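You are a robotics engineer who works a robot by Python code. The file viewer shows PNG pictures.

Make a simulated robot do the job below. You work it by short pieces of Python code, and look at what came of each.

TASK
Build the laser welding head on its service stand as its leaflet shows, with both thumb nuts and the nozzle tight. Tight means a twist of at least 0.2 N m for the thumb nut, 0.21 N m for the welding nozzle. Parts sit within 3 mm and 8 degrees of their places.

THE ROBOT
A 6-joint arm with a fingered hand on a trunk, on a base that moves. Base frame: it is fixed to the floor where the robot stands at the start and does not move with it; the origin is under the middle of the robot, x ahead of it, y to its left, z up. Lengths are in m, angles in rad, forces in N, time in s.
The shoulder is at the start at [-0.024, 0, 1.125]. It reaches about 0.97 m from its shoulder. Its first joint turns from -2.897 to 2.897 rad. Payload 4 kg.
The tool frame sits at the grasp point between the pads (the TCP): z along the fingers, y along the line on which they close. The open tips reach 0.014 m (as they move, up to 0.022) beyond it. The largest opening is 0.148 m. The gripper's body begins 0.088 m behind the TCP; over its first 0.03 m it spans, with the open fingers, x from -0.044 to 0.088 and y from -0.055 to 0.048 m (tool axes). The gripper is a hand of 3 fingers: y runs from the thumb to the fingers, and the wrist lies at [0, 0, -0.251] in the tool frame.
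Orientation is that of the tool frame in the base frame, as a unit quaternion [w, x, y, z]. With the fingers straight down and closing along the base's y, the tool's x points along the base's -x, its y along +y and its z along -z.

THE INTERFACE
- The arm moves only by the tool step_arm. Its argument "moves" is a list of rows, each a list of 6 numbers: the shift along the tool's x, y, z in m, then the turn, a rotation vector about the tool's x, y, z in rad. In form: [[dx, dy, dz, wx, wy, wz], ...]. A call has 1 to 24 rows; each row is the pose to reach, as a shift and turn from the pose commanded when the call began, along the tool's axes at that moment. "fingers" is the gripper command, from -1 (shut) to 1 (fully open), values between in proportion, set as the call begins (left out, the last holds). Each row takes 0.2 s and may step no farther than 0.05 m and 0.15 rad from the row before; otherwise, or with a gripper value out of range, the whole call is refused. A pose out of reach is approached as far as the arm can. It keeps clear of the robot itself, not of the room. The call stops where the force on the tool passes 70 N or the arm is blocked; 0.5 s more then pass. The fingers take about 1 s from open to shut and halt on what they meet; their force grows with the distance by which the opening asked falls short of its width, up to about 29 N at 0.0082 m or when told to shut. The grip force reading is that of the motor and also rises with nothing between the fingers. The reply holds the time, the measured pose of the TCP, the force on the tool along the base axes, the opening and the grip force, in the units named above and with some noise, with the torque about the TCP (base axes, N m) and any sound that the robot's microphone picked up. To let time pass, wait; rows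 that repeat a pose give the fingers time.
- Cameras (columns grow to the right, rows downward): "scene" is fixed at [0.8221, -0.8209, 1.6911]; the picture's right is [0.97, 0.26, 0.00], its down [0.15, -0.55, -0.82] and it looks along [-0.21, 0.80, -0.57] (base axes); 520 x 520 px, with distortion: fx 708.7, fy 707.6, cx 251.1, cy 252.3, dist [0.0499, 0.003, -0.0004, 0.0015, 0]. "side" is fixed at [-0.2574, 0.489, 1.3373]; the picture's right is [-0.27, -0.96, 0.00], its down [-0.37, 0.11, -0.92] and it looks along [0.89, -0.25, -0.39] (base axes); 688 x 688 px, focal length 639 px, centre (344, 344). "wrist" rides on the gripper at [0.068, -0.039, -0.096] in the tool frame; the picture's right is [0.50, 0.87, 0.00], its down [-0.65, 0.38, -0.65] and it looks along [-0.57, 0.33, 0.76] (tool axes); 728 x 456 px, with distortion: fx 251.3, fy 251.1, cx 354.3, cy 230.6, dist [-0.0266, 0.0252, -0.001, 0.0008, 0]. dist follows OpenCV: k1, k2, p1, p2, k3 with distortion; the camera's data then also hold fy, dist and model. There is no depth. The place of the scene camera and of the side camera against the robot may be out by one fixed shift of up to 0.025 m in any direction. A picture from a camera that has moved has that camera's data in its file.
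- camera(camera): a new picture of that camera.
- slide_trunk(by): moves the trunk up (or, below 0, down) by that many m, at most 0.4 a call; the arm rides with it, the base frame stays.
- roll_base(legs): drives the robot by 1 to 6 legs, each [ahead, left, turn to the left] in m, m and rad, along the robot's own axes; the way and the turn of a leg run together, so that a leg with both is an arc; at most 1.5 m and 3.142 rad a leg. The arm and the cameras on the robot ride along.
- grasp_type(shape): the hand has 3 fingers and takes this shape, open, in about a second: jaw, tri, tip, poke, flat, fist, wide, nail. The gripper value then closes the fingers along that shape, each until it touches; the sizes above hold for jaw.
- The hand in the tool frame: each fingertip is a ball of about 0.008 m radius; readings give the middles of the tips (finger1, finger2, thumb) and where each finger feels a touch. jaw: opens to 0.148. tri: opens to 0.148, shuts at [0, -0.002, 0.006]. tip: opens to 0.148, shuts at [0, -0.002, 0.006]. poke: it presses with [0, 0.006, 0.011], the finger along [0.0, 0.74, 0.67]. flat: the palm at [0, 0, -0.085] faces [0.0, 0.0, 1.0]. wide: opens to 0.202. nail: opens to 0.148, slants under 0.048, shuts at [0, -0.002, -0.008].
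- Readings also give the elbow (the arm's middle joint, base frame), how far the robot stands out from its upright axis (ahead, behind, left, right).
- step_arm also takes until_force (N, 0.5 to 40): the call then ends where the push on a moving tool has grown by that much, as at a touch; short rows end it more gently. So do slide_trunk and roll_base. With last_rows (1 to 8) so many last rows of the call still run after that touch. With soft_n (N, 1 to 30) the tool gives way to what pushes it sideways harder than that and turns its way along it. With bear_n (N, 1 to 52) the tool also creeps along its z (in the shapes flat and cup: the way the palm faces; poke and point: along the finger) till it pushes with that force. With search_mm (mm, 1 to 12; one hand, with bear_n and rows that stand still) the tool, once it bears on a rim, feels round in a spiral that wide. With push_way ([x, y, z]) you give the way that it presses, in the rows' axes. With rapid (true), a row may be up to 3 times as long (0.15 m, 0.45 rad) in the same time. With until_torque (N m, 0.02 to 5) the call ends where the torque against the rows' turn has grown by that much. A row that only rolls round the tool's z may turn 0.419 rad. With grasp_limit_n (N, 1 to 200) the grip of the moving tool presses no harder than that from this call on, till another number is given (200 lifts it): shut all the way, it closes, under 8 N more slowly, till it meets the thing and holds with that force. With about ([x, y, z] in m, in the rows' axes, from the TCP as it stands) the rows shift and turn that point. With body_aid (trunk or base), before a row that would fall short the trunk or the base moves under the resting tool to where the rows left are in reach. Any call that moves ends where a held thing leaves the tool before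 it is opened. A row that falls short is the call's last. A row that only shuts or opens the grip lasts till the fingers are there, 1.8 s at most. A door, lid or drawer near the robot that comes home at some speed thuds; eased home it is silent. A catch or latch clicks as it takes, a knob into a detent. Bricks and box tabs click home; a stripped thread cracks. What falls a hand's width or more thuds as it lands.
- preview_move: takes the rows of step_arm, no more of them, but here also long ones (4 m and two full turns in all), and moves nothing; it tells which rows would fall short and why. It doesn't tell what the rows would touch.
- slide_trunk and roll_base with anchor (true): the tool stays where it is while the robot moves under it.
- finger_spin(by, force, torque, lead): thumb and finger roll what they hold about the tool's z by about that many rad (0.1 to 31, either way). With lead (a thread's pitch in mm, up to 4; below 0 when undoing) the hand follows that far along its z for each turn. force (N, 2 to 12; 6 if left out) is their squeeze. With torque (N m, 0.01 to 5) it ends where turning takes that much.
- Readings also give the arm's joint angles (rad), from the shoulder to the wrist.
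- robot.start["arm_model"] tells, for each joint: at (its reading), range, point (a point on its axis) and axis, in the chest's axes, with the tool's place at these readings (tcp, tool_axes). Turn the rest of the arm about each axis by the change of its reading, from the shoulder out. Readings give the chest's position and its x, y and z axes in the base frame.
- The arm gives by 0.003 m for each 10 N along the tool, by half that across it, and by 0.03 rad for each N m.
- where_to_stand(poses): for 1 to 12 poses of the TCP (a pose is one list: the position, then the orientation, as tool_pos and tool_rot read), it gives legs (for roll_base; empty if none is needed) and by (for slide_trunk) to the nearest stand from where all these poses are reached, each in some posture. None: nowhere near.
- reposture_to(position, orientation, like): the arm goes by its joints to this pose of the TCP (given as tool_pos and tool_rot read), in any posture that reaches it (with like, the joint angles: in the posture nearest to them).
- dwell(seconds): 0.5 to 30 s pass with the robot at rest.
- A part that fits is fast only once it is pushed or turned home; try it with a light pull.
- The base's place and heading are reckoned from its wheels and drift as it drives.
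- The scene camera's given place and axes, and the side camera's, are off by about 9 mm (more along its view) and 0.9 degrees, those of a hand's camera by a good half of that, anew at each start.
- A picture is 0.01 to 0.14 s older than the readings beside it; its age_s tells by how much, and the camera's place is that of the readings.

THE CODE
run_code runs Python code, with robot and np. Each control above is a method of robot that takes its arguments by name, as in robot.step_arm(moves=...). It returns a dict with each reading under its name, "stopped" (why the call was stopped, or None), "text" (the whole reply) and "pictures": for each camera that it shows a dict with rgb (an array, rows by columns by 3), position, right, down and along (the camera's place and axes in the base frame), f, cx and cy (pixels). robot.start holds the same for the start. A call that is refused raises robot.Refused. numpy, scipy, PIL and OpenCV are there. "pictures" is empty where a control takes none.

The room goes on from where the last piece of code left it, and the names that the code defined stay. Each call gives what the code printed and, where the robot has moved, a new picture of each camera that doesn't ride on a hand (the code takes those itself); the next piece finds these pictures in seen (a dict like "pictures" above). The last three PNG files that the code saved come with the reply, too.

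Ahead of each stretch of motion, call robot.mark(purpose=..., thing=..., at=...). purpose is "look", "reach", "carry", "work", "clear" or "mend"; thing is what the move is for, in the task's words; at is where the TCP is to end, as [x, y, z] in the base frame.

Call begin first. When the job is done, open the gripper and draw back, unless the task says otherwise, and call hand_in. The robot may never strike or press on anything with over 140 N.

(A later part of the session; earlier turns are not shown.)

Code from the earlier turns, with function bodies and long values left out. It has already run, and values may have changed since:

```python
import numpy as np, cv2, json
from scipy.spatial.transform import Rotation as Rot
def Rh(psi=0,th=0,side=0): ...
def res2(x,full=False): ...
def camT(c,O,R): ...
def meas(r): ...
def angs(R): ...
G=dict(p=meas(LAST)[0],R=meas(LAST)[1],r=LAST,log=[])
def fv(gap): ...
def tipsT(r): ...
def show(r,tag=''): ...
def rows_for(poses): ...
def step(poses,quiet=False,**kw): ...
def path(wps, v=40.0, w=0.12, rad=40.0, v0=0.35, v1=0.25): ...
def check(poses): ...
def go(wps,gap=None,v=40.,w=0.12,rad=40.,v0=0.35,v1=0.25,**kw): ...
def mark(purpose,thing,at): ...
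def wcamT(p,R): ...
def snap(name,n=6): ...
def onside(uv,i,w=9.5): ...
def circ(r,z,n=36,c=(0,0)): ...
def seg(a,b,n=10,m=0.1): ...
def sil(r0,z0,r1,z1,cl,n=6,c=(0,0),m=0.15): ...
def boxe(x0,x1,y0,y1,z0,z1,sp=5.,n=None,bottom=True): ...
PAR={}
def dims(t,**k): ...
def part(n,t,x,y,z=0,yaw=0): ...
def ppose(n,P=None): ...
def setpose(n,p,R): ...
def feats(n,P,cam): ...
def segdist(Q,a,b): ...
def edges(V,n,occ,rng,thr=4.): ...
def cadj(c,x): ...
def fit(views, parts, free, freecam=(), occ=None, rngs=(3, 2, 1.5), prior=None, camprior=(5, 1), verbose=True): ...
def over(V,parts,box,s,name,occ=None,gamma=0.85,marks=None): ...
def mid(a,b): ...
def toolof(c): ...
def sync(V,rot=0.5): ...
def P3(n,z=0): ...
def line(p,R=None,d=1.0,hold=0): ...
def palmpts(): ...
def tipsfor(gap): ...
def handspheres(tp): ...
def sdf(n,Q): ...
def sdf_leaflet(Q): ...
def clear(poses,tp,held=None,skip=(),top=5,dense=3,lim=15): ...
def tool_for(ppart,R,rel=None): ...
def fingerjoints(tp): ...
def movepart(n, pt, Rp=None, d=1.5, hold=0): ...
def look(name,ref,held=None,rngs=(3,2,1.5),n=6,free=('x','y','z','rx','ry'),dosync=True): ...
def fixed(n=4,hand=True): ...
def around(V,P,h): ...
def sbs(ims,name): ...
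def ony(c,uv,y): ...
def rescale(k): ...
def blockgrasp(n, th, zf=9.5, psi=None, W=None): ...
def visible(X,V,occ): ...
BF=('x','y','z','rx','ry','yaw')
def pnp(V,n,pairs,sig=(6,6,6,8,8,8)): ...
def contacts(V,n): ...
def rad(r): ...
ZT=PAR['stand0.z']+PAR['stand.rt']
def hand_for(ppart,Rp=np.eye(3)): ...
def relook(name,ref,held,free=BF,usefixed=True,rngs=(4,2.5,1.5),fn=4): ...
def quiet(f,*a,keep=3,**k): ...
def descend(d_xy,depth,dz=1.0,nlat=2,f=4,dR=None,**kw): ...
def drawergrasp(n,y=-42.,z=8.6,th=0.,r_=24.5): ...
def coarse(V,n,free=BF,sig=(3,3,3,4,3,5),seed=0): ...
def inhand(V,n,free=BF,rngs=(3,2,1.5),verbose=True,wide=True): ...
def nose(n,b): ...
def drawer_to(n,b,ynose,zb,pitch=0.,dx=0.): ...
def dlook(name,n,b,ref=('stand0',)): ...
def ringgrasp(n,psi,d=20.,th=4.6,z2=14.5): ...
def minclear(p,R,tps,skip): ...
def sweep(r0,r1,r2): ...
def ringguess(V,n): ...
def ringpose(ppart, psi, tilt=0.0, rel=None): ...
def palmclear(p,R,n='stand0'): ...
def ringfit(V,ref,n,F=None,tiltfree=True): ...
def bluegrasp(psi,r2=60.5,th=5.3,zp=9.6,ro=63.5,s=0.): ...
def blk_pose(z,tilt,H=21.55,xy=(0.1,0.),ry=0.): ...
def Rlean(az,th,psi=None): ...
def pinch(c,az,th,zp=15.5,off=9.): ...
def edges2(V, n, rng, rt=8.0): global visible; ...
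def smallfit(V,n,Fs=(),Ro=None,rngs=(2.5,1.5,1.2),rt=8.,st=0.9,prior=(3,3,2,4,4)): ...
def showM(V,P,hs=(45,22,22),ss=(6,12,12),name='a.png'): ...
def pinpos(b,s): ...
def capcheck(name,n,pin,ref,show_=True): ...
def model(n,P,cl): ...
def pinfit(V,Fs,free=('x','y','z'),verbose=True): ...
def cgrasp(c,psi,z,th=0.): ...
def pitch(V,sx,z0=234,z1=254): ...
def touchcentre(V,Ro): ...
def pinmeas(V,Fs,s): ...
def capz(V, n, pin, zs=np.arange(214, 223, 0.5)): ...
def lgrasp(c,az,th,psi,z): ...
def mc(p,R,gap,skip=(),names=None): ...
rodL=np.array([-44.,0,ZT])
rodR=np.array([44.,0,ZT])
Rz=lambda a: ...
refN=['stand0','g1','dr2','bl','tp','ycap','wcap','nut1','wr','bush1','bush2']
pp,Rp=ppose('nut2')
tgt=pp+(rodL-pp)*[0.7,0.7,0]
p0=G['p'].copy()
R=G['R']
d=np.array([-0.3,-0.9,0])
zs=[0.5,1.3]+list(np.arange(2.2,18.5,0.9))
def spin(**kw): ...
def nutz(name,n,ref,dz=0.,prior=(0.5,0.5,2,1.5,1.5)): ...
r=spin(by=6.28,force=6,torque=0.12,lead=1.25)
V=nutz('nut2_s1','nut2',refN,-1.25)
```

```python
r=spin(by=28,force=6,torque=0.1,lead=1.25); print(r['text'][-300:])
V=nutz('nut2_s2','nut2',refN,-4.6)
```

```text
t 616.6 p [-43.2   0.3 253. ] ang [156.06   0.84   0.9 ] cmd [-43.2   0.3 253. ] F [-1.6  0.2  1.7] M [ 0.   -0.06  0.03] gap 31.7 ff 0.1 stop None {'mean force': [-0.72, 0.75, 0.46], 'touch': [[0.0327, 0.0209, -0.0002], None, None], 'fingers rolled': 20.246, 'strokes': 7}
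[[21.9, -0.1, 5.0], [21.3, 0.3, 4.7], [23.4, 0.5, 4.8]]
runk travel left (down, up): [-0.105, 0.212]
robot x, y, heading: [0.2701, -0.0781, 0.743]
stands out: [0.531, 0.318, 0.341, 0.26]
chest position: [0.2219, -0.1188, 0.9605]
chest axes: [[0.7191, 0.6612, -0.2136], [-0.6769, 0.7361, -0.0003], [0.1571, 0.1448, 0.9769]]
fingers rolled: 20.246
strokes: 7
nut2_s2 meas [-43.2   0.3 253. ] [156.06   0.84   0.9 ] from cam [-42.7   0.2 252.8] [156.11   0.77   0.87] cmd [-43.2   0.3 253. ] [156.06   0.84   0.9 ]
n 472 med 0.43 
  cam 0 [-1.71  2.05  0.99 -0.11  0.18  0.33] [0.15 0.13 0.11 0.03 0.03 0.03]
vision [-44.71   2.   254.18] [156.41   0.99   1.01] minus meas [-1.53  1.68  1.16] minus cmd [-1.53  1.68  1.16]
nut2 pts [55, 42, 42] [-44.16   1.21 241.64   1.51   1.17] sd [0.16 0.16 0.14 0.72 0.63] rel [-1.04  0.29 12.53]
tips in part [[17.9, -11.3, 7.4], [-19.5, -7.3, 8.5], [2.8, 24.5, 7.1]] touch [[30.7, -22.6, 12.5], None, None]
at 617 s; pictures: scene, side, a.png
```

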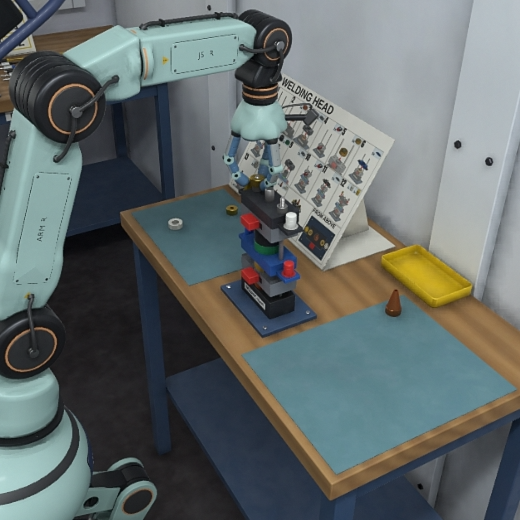

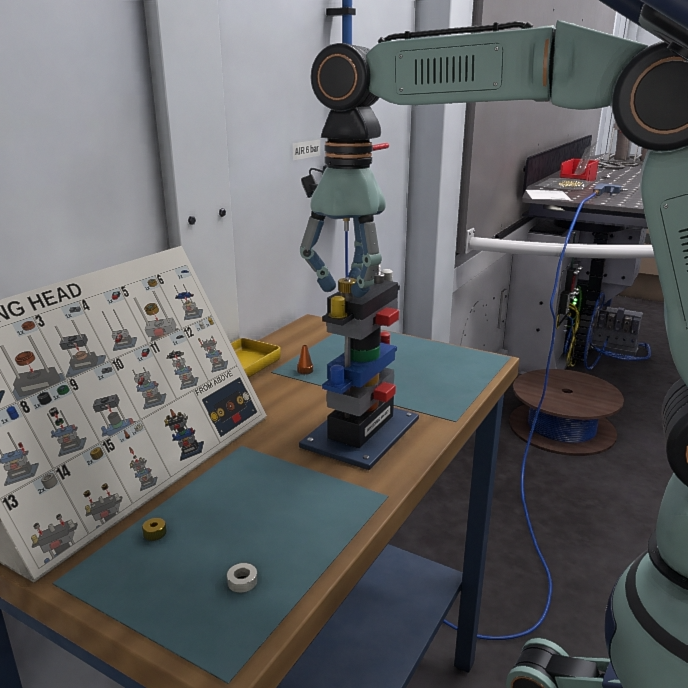

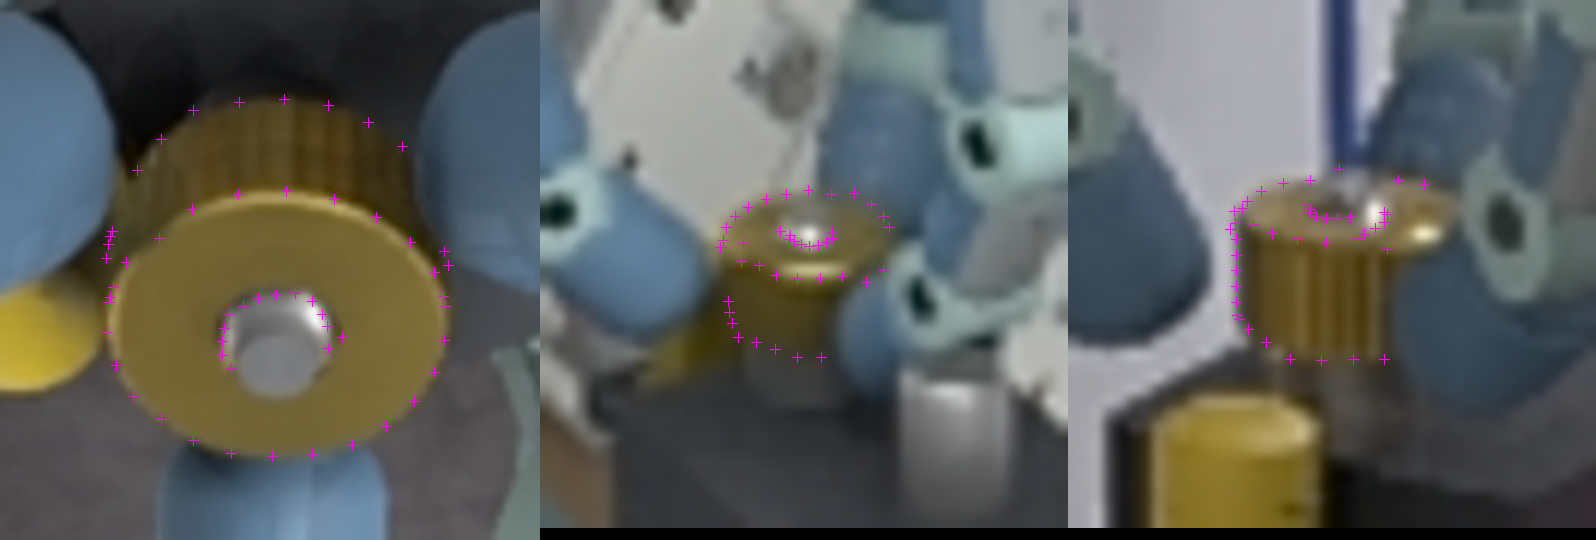

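```python
print(r['text'][:500]); print(r['stopped'],[k for k in r])
print(G['log'][-2][2]['text'][:200])
V=look('nut2_s2',refN,rngs=(6,4,2.5,1.5))
G['F']=fixed(8)
fit([(V,refN)]+[(F,['tp','bush2','bush1']) for F in G['F']],None,['tp.'+a for a in BF]+['bush2.x','bush2.y','bush2.z','bush1.x','bush1.y','bush1.z'],freecam=[0],rngs=(3,2,1.5),camprior=(2,0.4)); sync(V)
t=V['r']['touch']; V['r']=dict(V['r'],touch=[]); smallfit(V,'nut2',G['F'],prior=(0.5,0.5,2,1.5,1.5)); G.pop('rel')
ims=[over(F,['nut2','bush2'],around(F,[-44,0,242],h),s,None,gamma=0.6) for F,h,s in zip(G['F'],(22,22),(12,12))]; sbs(ims,'a.png')
over(V,['nut2','tp','g1','ycap','bl'],(120,0,620,456),2,'b.png')
```

```text
t: 616.6
tool_pos: [0.536, 0.263, 1.0766]
tool_rot: [-0.004, 0.996, -0.084, -0.01]
force: [-1.0, 1.3, 1.7]
mean force: [-0.72, 0.75, 0.46]
moment: [-0.04, -0.04, 0.03]
finger_gap: 0.0317
finger_force: 0.1
shape: tip
fingertips: [[0.019, 0.0108, 0.005], [-0.0186, 0.0104, 0.0047], [0.0005, -0.0234, 0.0048]]
touch: [[0.0327, 0.0209, -0.0002], -, -]
joint angles: [-0.169, 0.01, 0.0, 1.41, -0.014, 1.513, 2.649]
elbow: [0.3273, -0.0101, 1.3098]
trunk travel left (down, up): [-0.105, 0.212]
robot x, y,
None ['stopped', 'text', 't', 'tool_pos', 'tool_rot', 'force', 'mean force', 'moment', 'finger_gap', 'finger_force', 'shape', 'fingertips', 'touch', 'joint angles', 'elbow', 'trunk travel left (down, up)', 'robot x, y, heading', 'stands out', 'chest position', 'chest axes', 'fingers rolled', 'strokes', 'pictures']
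t: 547.9
tool_pos: [0.5351, 0.2629, 1.0827]
tool_rot: [0.001, 0.814, 0.581, -0.003]
force: [-0.9, -0.2, -0.1]
mean force: [0.59, 0.15, 0.07]
moment: [0.03, 0.06, -0.01]
finger_gap: 0.0342
finger_force
nut2_s2 meas [-43.2   0.3 253. ] [156.06   0.84   0.9 ] from cam [-42.7   0.2 252.8] [156.11   0.77   0.87] cmd [-44.7   2.  254.2] [156.24   0.91   0.95]
n 491 med 0.44 
  cam 0 [-1.61  1.46  0.99 -0.15  0.02  0.31] [0.12 0.11 0.09 0.03 0.03 0.03]
vision [-45.3    2.37 254.84] [156.45   0.98   0.87] minus meas [-2.12  2.05  1.82] minus cmd [-0.59  0.37  0.66]
n 891 med 0.27 tp.x=0.25(0.11) tp.y=0.09(0.10) tp.z=207.60(0.09) tp.rx=0.07(0.19) tp.ry=-0.44(0.08) tp.yaw=0.41(0.07) bush2.x=-44.97(0.69) bush2.y=0.09(0.48) bush2.z=229.73(0.53) bush1.x=43.38(0.13) bush1.y=-0.34(0.12) bush1.z=229.36(0.18)
  cam 0 [-0.06 -0.48 -0.02  0.06 -0.01 -0.06] [0.12 0.13 0.1  0.03 0.03 0.03]
vision [-45.41   2.01 254.75] [156.39   0.92   0.88] minus meas [-2.22  1.69  1.73] minus cmd [-0.7   0.01  0.57]
nut2 pts [55, 39, 41] [-44.88   1.04 241.88   1.94   1.19] sd [0.15 0.15 0.13 0.6  0.6 ] rel [-1.07  0.47 12.87]
at 617 s; pictures: a.png, b.png
```

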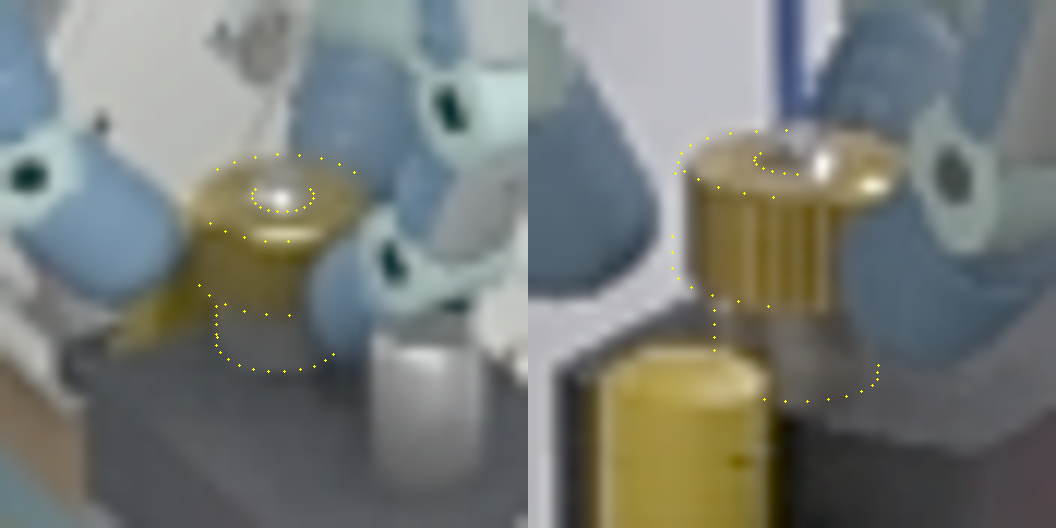

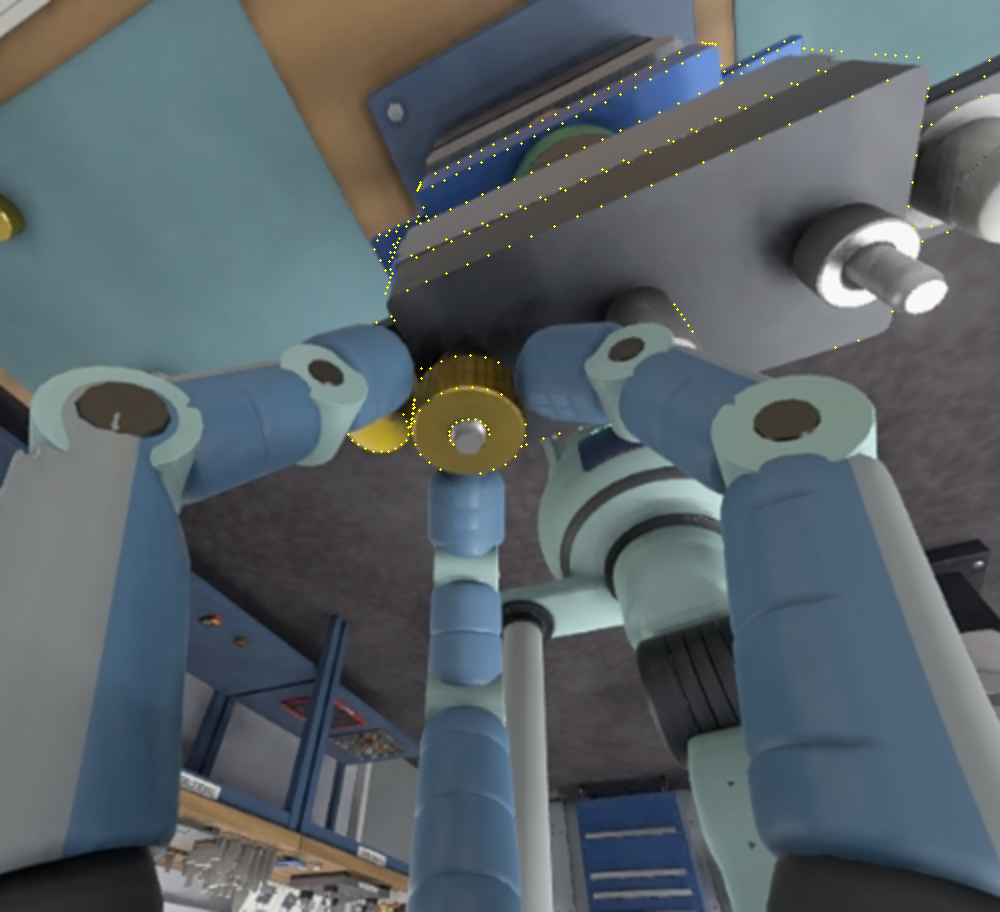

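```python
def roll(angs_,dzs,dxy=None,quiet=False,**kw):
    # rows that only roll about the tool's z (positive: clockwise from above); dzs: mm along the tool's z (down)
    R0=G['R'].copy(); p0=G['p'].copy(); d=np.zeros(3) if dxy is None else R0.T@np.r_[dxy,0.]; n=len(angs_)
    rows=[[d[0]*(k+1)/n/1000,d[1]*(k+1)/n/1000,dz/1000,0,0,float(a)] for k,(a,dz) in enumerate(zip(angs_,dzs))]
    r=robot.step_arm(moves=rows,**kw); G['r']=r
    if r['stopped'] or any(k in kw for k in ('bear_n','soft_n')): G['p'],G['R']=meas(r)
    else: G['p']=p0+R0@(np.array(rows[-1][:3])*1000); G['R']=R0@Rot.from_rotvec([0,0,angs_[-1]]).as_matrix()
    G['log'].append((G['p'].copy(),G['R'].copy(),{k:v for k,v in r.items() if k!='pictures'}))
    if not quiet: show(r)
    return r
def ease(total,vmax=0.4,a=0.14):
    for n in range(1,60):
        k=np.arange(n); sp=np.minimum(vmax,np.minimum(a*(k+1),a*(k[::-1]+1)))
        if sp.sum()>=abs(total): return np.cumsum(sp)/sp.sum()*total
setpose('nut2',[-44,0,241.4],np.eye(3)); setpose('bush2',[-44.2,0,229.4],np.eye(3)); PAR['tp.rx']=PAR['tp.ry']=0.; PAR['tp.z']=207.8
G['p']=np.array([-44.8,0.6,254.6])
A=np.r_[0,0,ease(-np.radians(261))]; dz=np.r_[-4,-7.5,np.full(len(A)-2,-8.)]
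print(len(A))
r=roll(A,dz,fingers=fv(37),grasp_limit_n=200); print(rad(r))
V=nutz('nut2_s3','nut2',refN,0); G.pop('rel')
```

```text
16
 t 620.3 p [-43.    0.3 261.6] ang [57.15  0.55 -1.  ] cmd [-44.6   0.7 262.6] F [-0.6 -0.6  0.3] M [0.01 0.01 0.  ] gap 37.4 ff 0.2 stop None {"joints allow a turn about the tool's z of": [4.887, -1.047]}
[[26.6, 0.0, 5.7], [26.6, 0.9, 6.0], [27.5, -0.3, 5.9]]
nut2_s3 meas [-43.    0.3 261.6] [57.15  0.55 -1.  ] from cam [-41.9  -1.7 260.2] [57.29  0.64 -1.01] cmd [-44.6   0.7 262.6] [57.26  0.75 -1.01]
n 286 med 0.35 
  cam 0 [ 0.46  1.55  0.29 -0.22  0.02  0.13] [0.1  0.15 0.14 0.06 0.04 0.04]
vision [-43.42   1.17 262.09] [57.37  0.54 -1.21] minus meas [-0.37  0.85  0.47] minus cmd [ 1.22  0.51 -0.51]
nut2 pts [58, 57, 60] [-44.6    0.67 241.96  -0.95  -0.22] sd [0.17 0.18 0.16 0.76 0.53] rel [-0.63  0.53 20.15]
tips in part [[-0.1, -26.4, 14.4], [-20.8, 15.3, 14.7], [25.4, 13.1, 13.7]] touch []
at 620 s; pictures: scene, side, a.png
```

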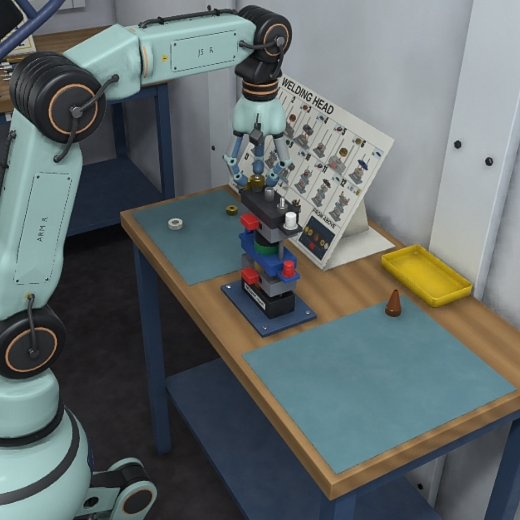

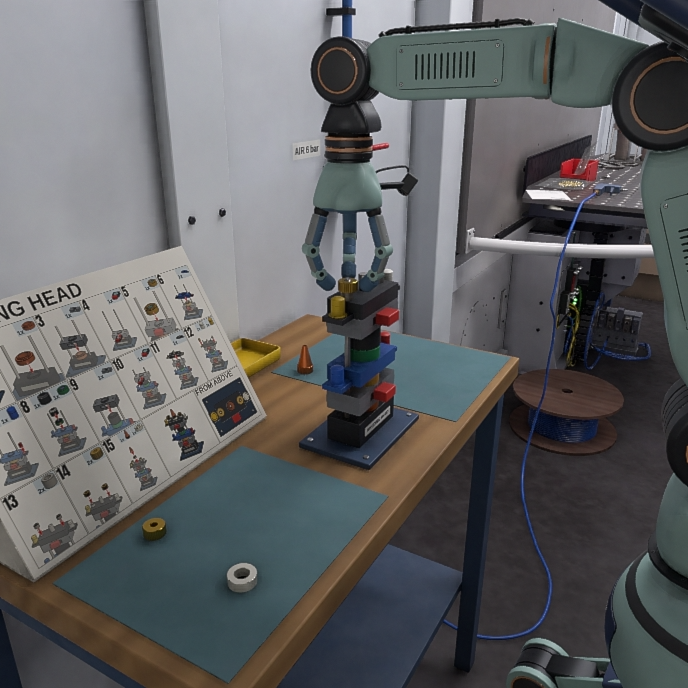

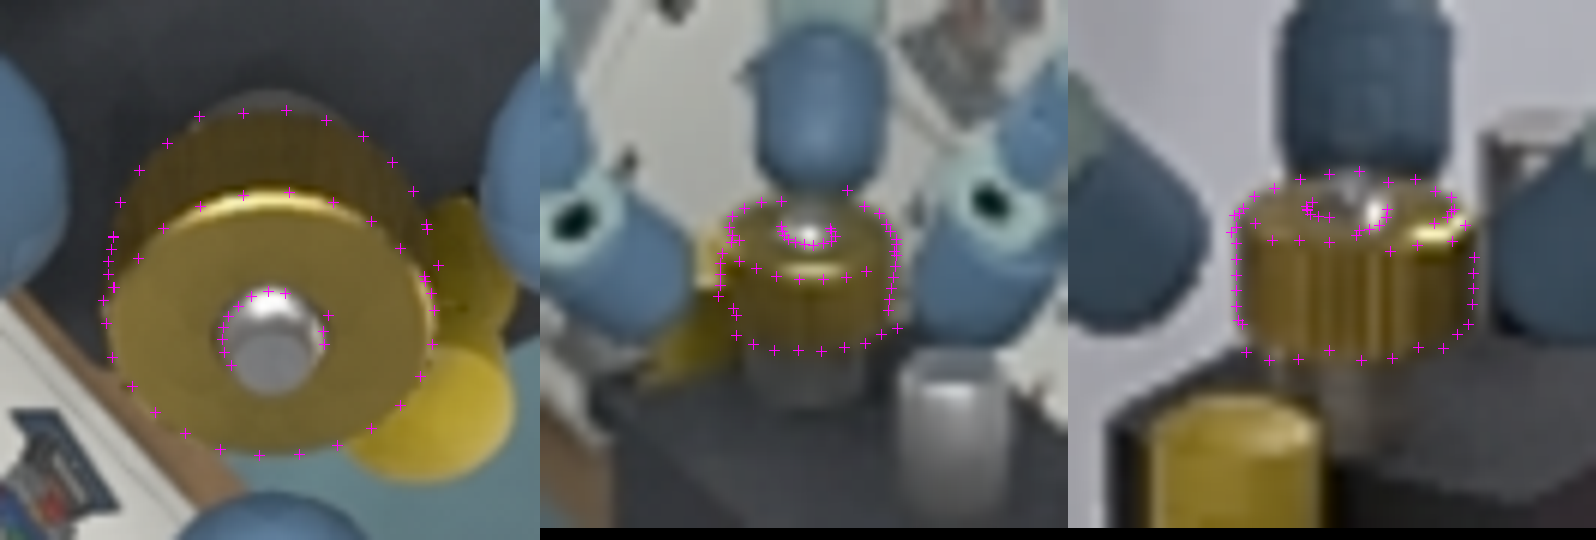

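```python
R=Rh(57,0); pt=np.array([-44.3,0.7,256.9])
r=step(line(pt,R,d=2.8,hold=3),fingers=fv(16),grasp_limit_n=8); print(rad(r))
A=ease(np.radians(268),vmax=0.25,a=0.09); print(len(A))
r=roll(A,A*1.25/6.283,until_torque=0.1); print(rad(r))
```

```text
t 621.4 p [-43.1  -0.3 256.3] ang [57.15  0.26  0.01] cmd [-44.3   0.7 256.9] F [ 1.  -0.4 -0.4] M [ 0.02 -0.02 -0.04] gap 26.6 ff 8.3 stop None {'mean force': [0.39, -0.01, 0.39], 'touch': [[0.0119, 0.0061, 0.0047], [-0.0115, 0.007, 0.0043], [-0.0009, -0.0145, 0.0053]], "joints allow a turn about the tool's z of": [4.887, -1.047]}
[[18.9, 1.3, 4.9], [18.0, 0.4, 5.0], [19.8, -0.5, 4.7]]
21
 t 624.4 p [-42.8   0.7 255.1] ang [-67.18   0.14  -0.34] cmd [-42.8   0.7 255.1] F [-1.2  0.8 -0.1] M [-0.01  0.01  0.07] gap 26.7 ff 8.2 stop stopped in row 11: the torque grew by the amount asked; the commanded pose is now the measured one {'touch': [[0.01, 0.0075, 0.0049], [-0.0124, 0.0058, 0.0051], [0.0, -0.0143, 0.0053]], "joints allow a turn about the tool's z of": [2.618, -3.142], 'stopped in row 11': 'the torque grew by the amount asked; the commanded pose is now the measured one'}
[[17.5, 0.7, 5.0], [20.1, 0.3, 5.0], [19.3, 0.2, 4.7]]
at 625 s; pictures: scene, side
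```

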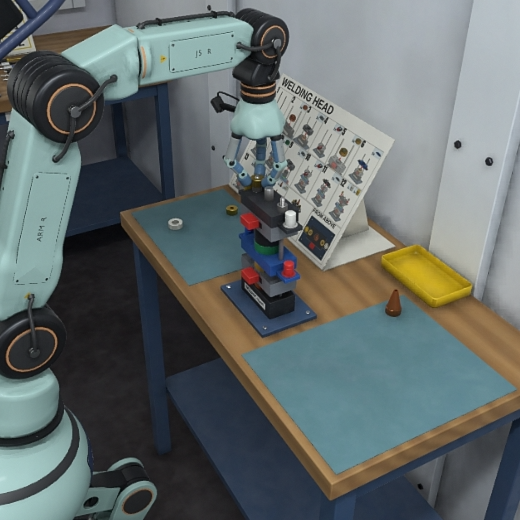

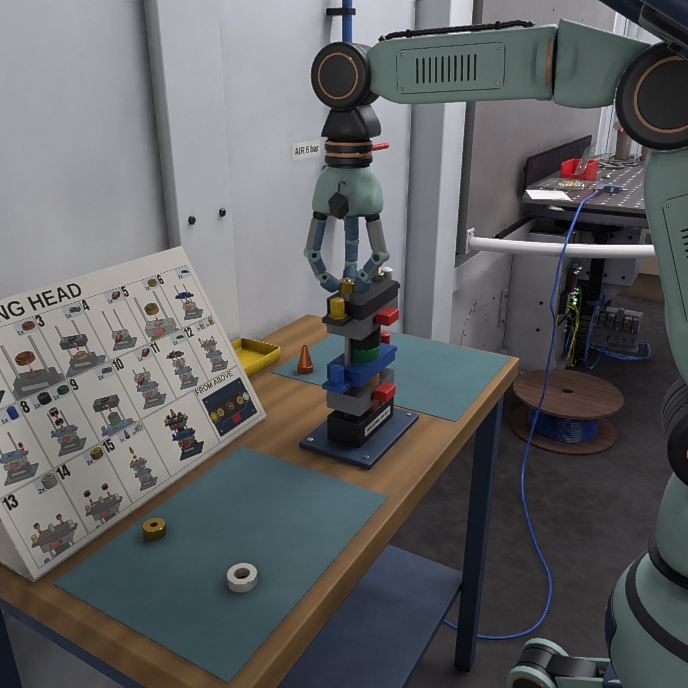

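```python
A=np.r_[0,0,0.07*np.arange(1,20)]
r=roll(A,A*0.1,fingers=-1,grasp_limit_n=20,until_torque=0.23); print(rad(r))
V=nutz('nut2_t1','nut2',refN,-0.5); G.pop('rel')
```

```text
t 628.3 p [-42.3  -0.2 254.8] ang [-115.17   -0.19   -0.17] cmd [-42.3  -0.2 254.8] F [ 1.  -0.4  0.4] M [-0.03 -0.04  0.3 ] gap 26.8 ff 20.2 stop stopped in row 15: the torque grew by the amount asked; the commanded pose is now the measured one {'touch': [[0.0119, 0.005, 0.0036], [-0.0096, 0.0068, 0.0044], [0.0007, -0.0138, 0.0054]], "joints allow a turn about the tool's z of": [1.745, -4.014], 'stopped in row 15': 'the torque grew by the amount asked; the commanded pose is now the measured one'}
[[17.0, -2.7, 3.7], [16.9, -2.7, 3.9], [19.3, 0.2, 4.7]]
nut2_t1 meas [-42.3  -0.2 254.8] [-115.17   -0.19   -0.17] from cam [-41.    0.8 255. ] [-115.04   -0.31   -0.29] cmd [-42.3  -0.2 254.8] [-115.17   -0.19   -0.17]
n 372 med 0.39 
  cam 0 [-1.99 -0.9   1.69  0.15  0.04  0.66] [0.16 0.15 0.18 0.05 0.04 0.05]
vision [-43.77   0.06 256.43] [-114.46   -0.33   -0.34] minus meas [-1.44  0.29  1.61] minus cmd [-1.44  0.29  1.61]
nut2 pts [34, 26, 22] [-43.43   0.17 240.6   -0.48   2.76] sd [0.25 0.19 0.28 0.88 0.83] rel [-0.16  0.35 15.83]
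tips in part [[-5.3, 16.5, 12.2], [15.6, -4.7, 12.6], [-16.7, -11.2, 10.2]] touch [[-3.8, 12.4, 12.3], [10.2, -4.0, 11.8], [-12.5, -7.6, 9.8]]
at 628 s; pictures: scene, side, a.png
```

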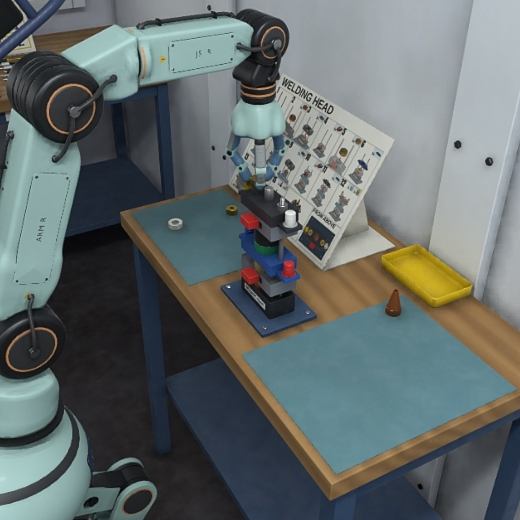

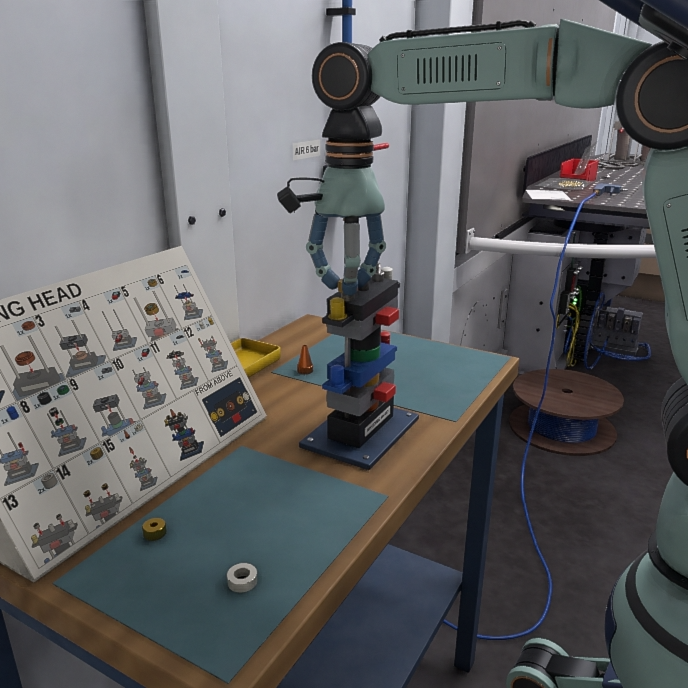

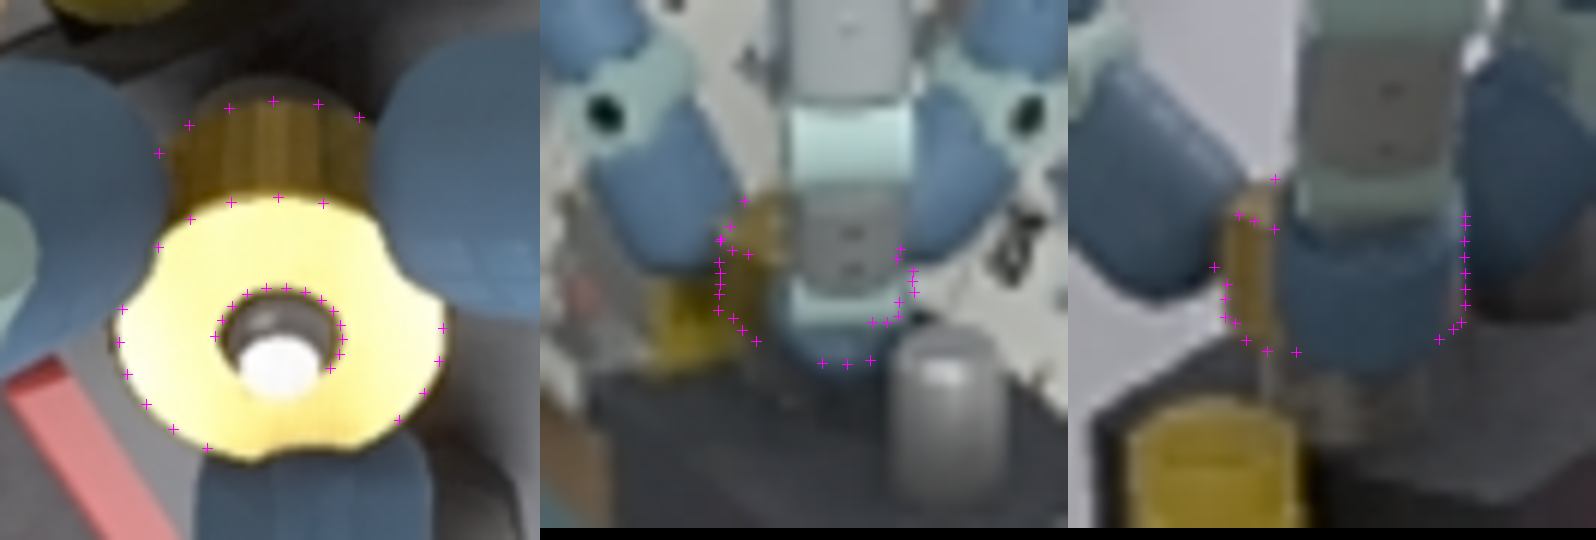

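```python
setpose('nut2',[-44,0,240.9],np.eye(3))
p0=G['p'].copy(); R=G['R']
mark('clear','thumb nut',p0+[0,0,32])
r=step([(p0,R)]*4,fingers=fv(35),grasp_limit_n=200); print(rad(r))
assert min(x[0] for x in rad(r))>22.5
pgn,Rgn=cgrasp(P3('nut1'),-25,8.5); phn=pgn+[0,0,20]
mark('reach','thumb nut',pgn)
wps=[(p0+[0,0,34],R),(np.array([-150,25,290.]),Rh(-90,0)),(np.array([-320,80,170.]),Rh(-40,0)),(phn+[0,-3,45],Rgn),(phn,Rgn)]
ps=path(wps,w=0.13,v0=0.2); print(len(ps),clear(ps,38,top=8,lim=25),'|',clear([(phn,Rgn),(pgn,Rgn)],38,top=8,lim=25))
r=go(wps,gap=38,w=0.13,v0=0.2); print(rad(r))
V=look('nut1_h',['wr'],rngs=(5,3,2,1.5))
fit([V],['nut1','wr'],['nut1.x','nut1.y'],freecam=[0],rngs=(7,5,3,2,1.5),camprior=(1,0.2)); sync(V)
over(V,['nut1','wr'],(120,0,620,456),2,'a.png')
```

```text
t 629.9 p [-42.5  -0.1 254.9] ang [-115.5    -0.23   -0.28] cmd [-43.8   0.1 256.4] F [-0.4 -0.3  0.1] M [-0.01 -0.01 -0.01] gap 34.2 ff 0.0 stop None {'mean force': [0.14, -0.33, -0.02], "joints allow a turn about the tool's z of": [1.745, -4.014]}
[[25.3, -0.3, 6.3], [24.0, -1.2, 6.8], [25.0, -0.4, 5.4]]
18 t2-nut2 5.7@0; t1-nut2 6.0@0; t0-nut2 6.0@0; t1-tp 7.8@0; d1-tp 8.4@0; t1-nut1 12.3@17; t0-nut1 12.3@17; t2-nut1 12.3@17 | t0-mat 0.5@1; t1-mat 0.5@1; t2-mat 0.5@1; t1-nut1 5.3@1; t0-nut1 5.3@1; t2-nut1 5.3@1; d0-mat 6.8@1; d1-mat 6.8@1
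 t 633.9 p [-332.7  100.5   32. ] ang [-25.67  -0.09   0.21] cmd [-335.1   97.9   34.5] F [0.3 0.4 0.1] M [-0.01 -0.01 -0.03] gap 38.0 ff 0.1 stop None {"joints allow a turn about the tool's z of": [2.967, -2.967]}
[[27.0, -0.5, 6.0], [26.1, -1.0, 6.2], [27.1, -0.1, 6.0]]
nut1_h meas [-332.7  100.5   32. ] [-25.67  -0.09   0.21] from cam [-331.5  101.    31.4] [-25.73  -0.02   0.17] cmd [-335.1   97.9   34.5] [-25.   0.   0.]
Traceback (most recent call last):
  File "code264", line 11, in <module>
    V=look('nut1_h',['wr'],rngs=(5,3,2,1.5))
  File "code29", line 11, in look
    fit([V],ref,[],freecam=[0],rngs=rngs,camprior=(2,0.4))
    ~~~^^^^^^^^^^^^^^^^^^^^^^^^^^^^^^^^^^^^^^^^^^^^^^^^^^^
  File "code16", line 134, in fit
    r0=rs(x,range(len(M))); st_=np.r_[0,np.cumsum([len(a) for a in r0])]; r=np.concatenate(r0)
                                                                            ~~~~~~~~~~~~~~^^^^
ValueError: need at least one array to concatenate
at 634 s; pictures: scene, side
```

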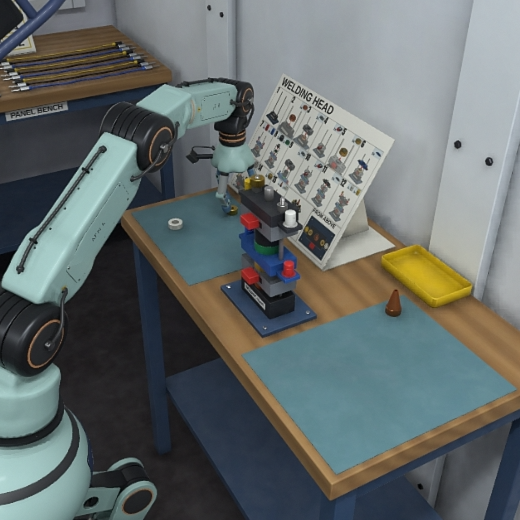

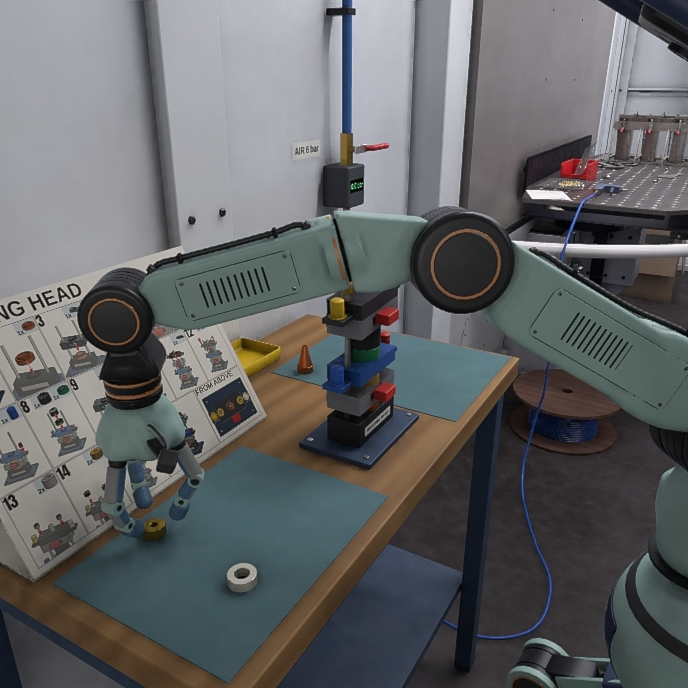

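```python
V=look('nut1_h',['nut1'],rngs=(7,5,3,2,1.5))
over(V,['nut1'],(220,80,520,330),3,'a.png')
```

```text
nut1_h meas [-332.7  100.5   32. ] [-25.67  -0.09   0.21] from cam [-331.5  101.    31.4] [-25.73  -0.02   0.17] cmd [-335.1   97.9   34.5] [-25.   0.   0.]
n 67 med 0.13 
  cam 0 [ 0.59 -0.27  0.99  0.05 -0.07 -0.03] [0.78 0.72 0.73 0.34 0.35 0.39]
vision [-333.15   98.85   34.47] [-25.49   0.04   0.16] minus meas [-0.43 -1.67  2.45] minus cmd [ 1.9   0.94 -0.03]
at 634 s; pictures: a.png
```

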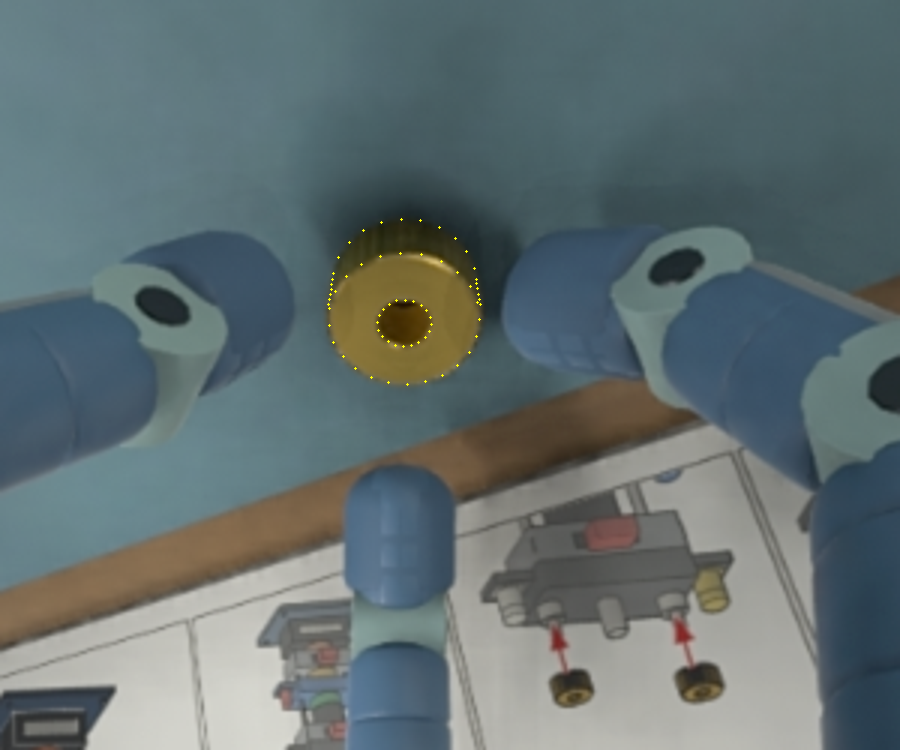

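```python
tg=pgn+[0.7,0.3,0]
ps=path([(tg+[0,0,3.5],Rgn)],v=8,v1=0.4); ps+=[(tg+[0,0,3.5-k*0.8],Rgn) for k in range(1,6)]
r=step(ps,until_force=2.0); print(rad(r))
V=look('nut1_g',['nut1'],rngs=(5,3,2,1.5))
print('off',(G['p']-pgn).round(2)); contacts(V,'nut1')
```

```text
t 636.5 p [-334.3  100.9   13. ] ang [-25.21   0.06   0.15] cmd [-334.3  100.9   13. ] F [0.4 0.3 0.3] M [-0.    0.01  0.  ] gap 38.5 ff 0.1 stop stopped in row 9: the force on the tool changed by as much as was asked; the commanded pose now lies on the row's line, as far along as the tool got {"joints allow a turn about the tool's z of": [2.967, -2.967], 'stopped in row 9': "the force on the tool changed by as much as was asked; the commanded pose now lies on the row's line, as far along as the tool got"}
[[26.5, 0.5, 6.5], [26.1, -1.0, 6.2], [27.1, -0.1, 6.0]]
nut1_g meas [-334.3  100.9   13. ] [-25.21   0.06   0.15] from cam [-334.6  101.4   12.7] [-25.17   0.04   0.19] cmd [-334.3  100.9   13. ] [-25.21   0.06   0.15]
n 68 med 0.2 
  cam 0 [-1.27 -2.14  1.58 -0.05 -0.09  0.01] [0.69 0.59 0.65 0.33 0.34 0.39]
vision [-335.52   98.75   14.53] [-25.19   0.05   0.27] minus meas [-1.17 -2.12  1.5 ] minus cmd [-1.17 -2.12  1.5 ]
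off [-0.47  0.83  0.03]
tips in part [[-26.9, -0.9, 7.9], [9.8, 24.8, 8.3], [15.1, -21.4, 8.6]] touch []
at 636 s; pictures: scene, side
```

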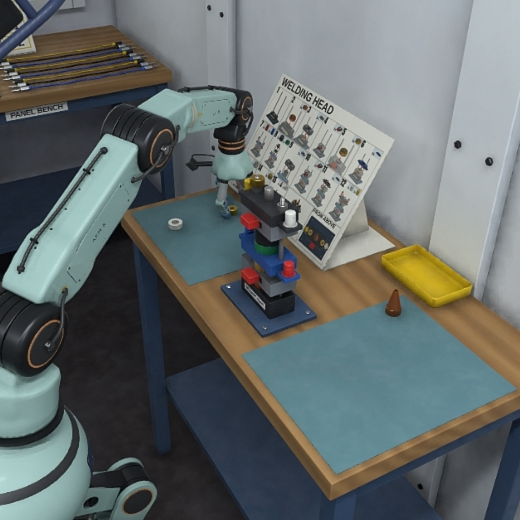

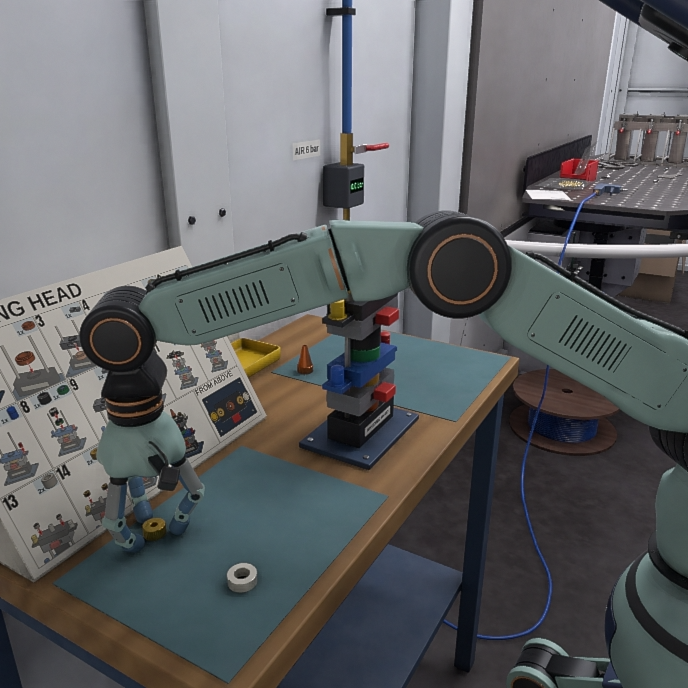

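```python
p0=G['p'].copy(); R=G['R']
r=step([(p0+[0.3,-0.6,-0.2],R)]*4,fingers=fv(18),grasp_limit_n=6); print(rad(r))
V=look('nut1_c',['nut1'],rngs=(3,2,1.5))
smallfit(V,'nut1',[],prior=(2,2,0.5,3,3)); contacts(V,'nut1')
assert sum(t is not None for t in r.get('touch',[]))==3 and abs(PAR['nut1.rx'])<3 and abs(PAR['nut1.ry'])<3
G['rel']=(G['rel'][0],G['R'].T@np.eye(3))
ph,Rhh=hand_for(rodR+[0,0,6],Rz(82)); print(ph,angs(Rhh))
mark('carry','thumb nut',ph+[0,0,-17])
r=step([(G['p']+[0,0,z],G['R']) for z in (2,6,13,21)],fingers=fv(16),grasp_limit_n=7); print(rad(r))
assert sum(t is not None for t in r.get('touch',[]))==3
wps=[(np.array([-325,88,115.]),Rh(-12,0)),(np.array([-160,35,300.]),Rh(25,0)),(ph+[-35,4,24],Rh(54,0)),(ph,Rhh)]
ps=path(wps,v=38,rad=40); tp=np.array(G['r']['fingertips'])*1000
print(len(ps),clear(ps[1:],tp,held='nut1',top=8,lim=25))
r=go(wps,v=38,rad=40,v0=0.4,v1=0.2); print(rad(r))
refN=['stand0','g1','dr2','bl','tp','ycap','wcap','nut2','wr','bush1','bush2','rcap']
V=look('nut1_hov',refN,rngs=(6,4,2.5,1.5)); G['F']=fixed(6)
p,R=toolof(V['cam']); setpose('nut1',p+R@G['rel'][0],R@G['rel'][1])
smallfit(V,'nut1',G['F'],prior=(1,1,1,3,3),rngs=(3,2,1.5,1.2)); showM(V,P3('nut1')+[0,0,0]); contacts(V,'nut1'); print('off',P3('nut1')-rodR)
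```

```text
t 638.2 p [-333.6   99.5   14. ] ang [-25.21  -0.05   0.1 ] cmd [-335.2   98.1   14.3] F [-1.3 -0.4  1.8] M [ 0.01  0.04 -0.01] gap 24.7 ff 6.0 stop None {'mean force': [-0.56, 0.29, 2.13], 'touch': [[0.0125, 0.0054, 0.0094], [-0.0114, 0.0055, 0.0044], [-0.0003, -0.0154, 0.006]], "joints allow a turn about the tool's z of": [2.967, -2.967]}
[[17.3, 0.0, 6.4], [18.0, 0.0, 5.0], [20.8, 0.0, 5.6]]
nut1_c meas [-333.6   99.5   14. ] [-25.21  -0.05   0.1 ] from cam [-334.3  101.5   12.9] [-25.12  -0.07  -0.01] cmd [-335.2   98.1   14.3] [-25.19   0.05   0.22]
n 38 med 0.17 
  cam 0 [-0.85 -0.87  0.79 -0.01  0.02  0.02] [0.73 0.66 0.85 0.36 0.37 0.39]
vision [-335.62   98.21   14.75] [-25.16  -0.04   0.09] minus meas [-1.99 -1.25  0.73] minus cmd [-0.4   0.06  0.42]
nut1 pts [45] [-334.95   98.05   -0.15    0.12   -0.14] sd [0.25 0.37 0.4  0.78 0.92] rel [ 0.65  0.15 14.91]
tips in part [[-17.9, -1.3, 8.5], [7.0, 16.5, 9.8], [11.2, -16.9, 9.3]] touch [[-14.0, -2.6, 5.5], [5.6, 11.2, 10.5], [8.4, -12.3, 8.9]]
[ 43.7493  -0.6412 279.0769] [56.84 -0.03  0.1 ]
 t 639.4 p [-332.6   99.4   34.3] ang [-25.21   0.06   0.15] cmd [-335.6   98.2   35.8] F [ 0.2  0.2 -0.3] M [ 0.   -0.04 -0.02] gap 24.6 ff 6.6 stop None {'touch': [[0.0112, 0.0052, 0.0051], [-0.0111, 0.0052, 0.0043], [-0.0019, -0.0143, 0.0058]], "joints allow a turn about the tool's z of": [2.967, -2.967]}
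[[17.3, 0.0, 6.4], [18.0, 0.0, 5.0], [20.8, 0.0, 5.6]]
17 HELD-stand0 10.7@15; t0-stand0 12.3@15; t1-stand0 13.2@15; t2-stand0 14.3@15; d0-stand0 20.2@15; d1-stand0 20.8@15; d2-stand0 22.1@15; t1-tp 22.5@15
 t 643.4 p [ 47.6   0.4 275.7] ang [57.05  0.14  0.31] cmd [ 43.7  -0.6 279.1] F [ 0.4 -1.2 -0.4] M [ 0.04  0.01 -0.01] gap 23.5 ff 7.2 stop None {'touch': [[0.0111, 0.005, 0.0065], [-0.0114, 0.0054, 0.0059], [-0.0016, -0.015, 0.0057]], "joints allow a turn about the tool's z of": [5.061, -0.873]}
[[17.1, 0.4, 5.7], [18.8, 0.0, 6.0], [20.8, 0.0, 5.6]]
nut1_hov meas [ 47.6   0.4 275.7] [57.05  0.14  0.31] from cam [ 47.1  -0.1 275.5] [56.93  0.18  0.19] cmd [ 43.7  -0.6 279.1] [56.84 -0.03  0.1 ]
n 512 med 0.35 
  cam 0 [ 1.36  2.88 -0.37 -0.28  0.02  0.44] [0.2  0.17 0.15 0.04 0.04 0.05]
vision [ 46.23   1.66 277.15] [57.38 -0.04 -0.05] minus meas [-1.38  1.22  1.42] minus cmd [ 2.48  2.3  -1.93]
nut1 pts [48, 41, 43] [ 47.09   2.62 262.93   0.22  -1.47] sd [0.16 0.16 0.14 0.63 0.51] rel [ 1.3  -0.2  14.22]
tips in part [[-18.1, -0.5, 8.7], [7.0, 17.6, 8.6], [10.9, -16.5, 8.1]] touch [[-13.0, -1.7, 7.8], [5.3, 11.5, 8.6], [8.9, -10.9, 8.2]]
off [3.0942 2.6239 4.7534]
at 643 s; pictures: scene, side, a.png
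```

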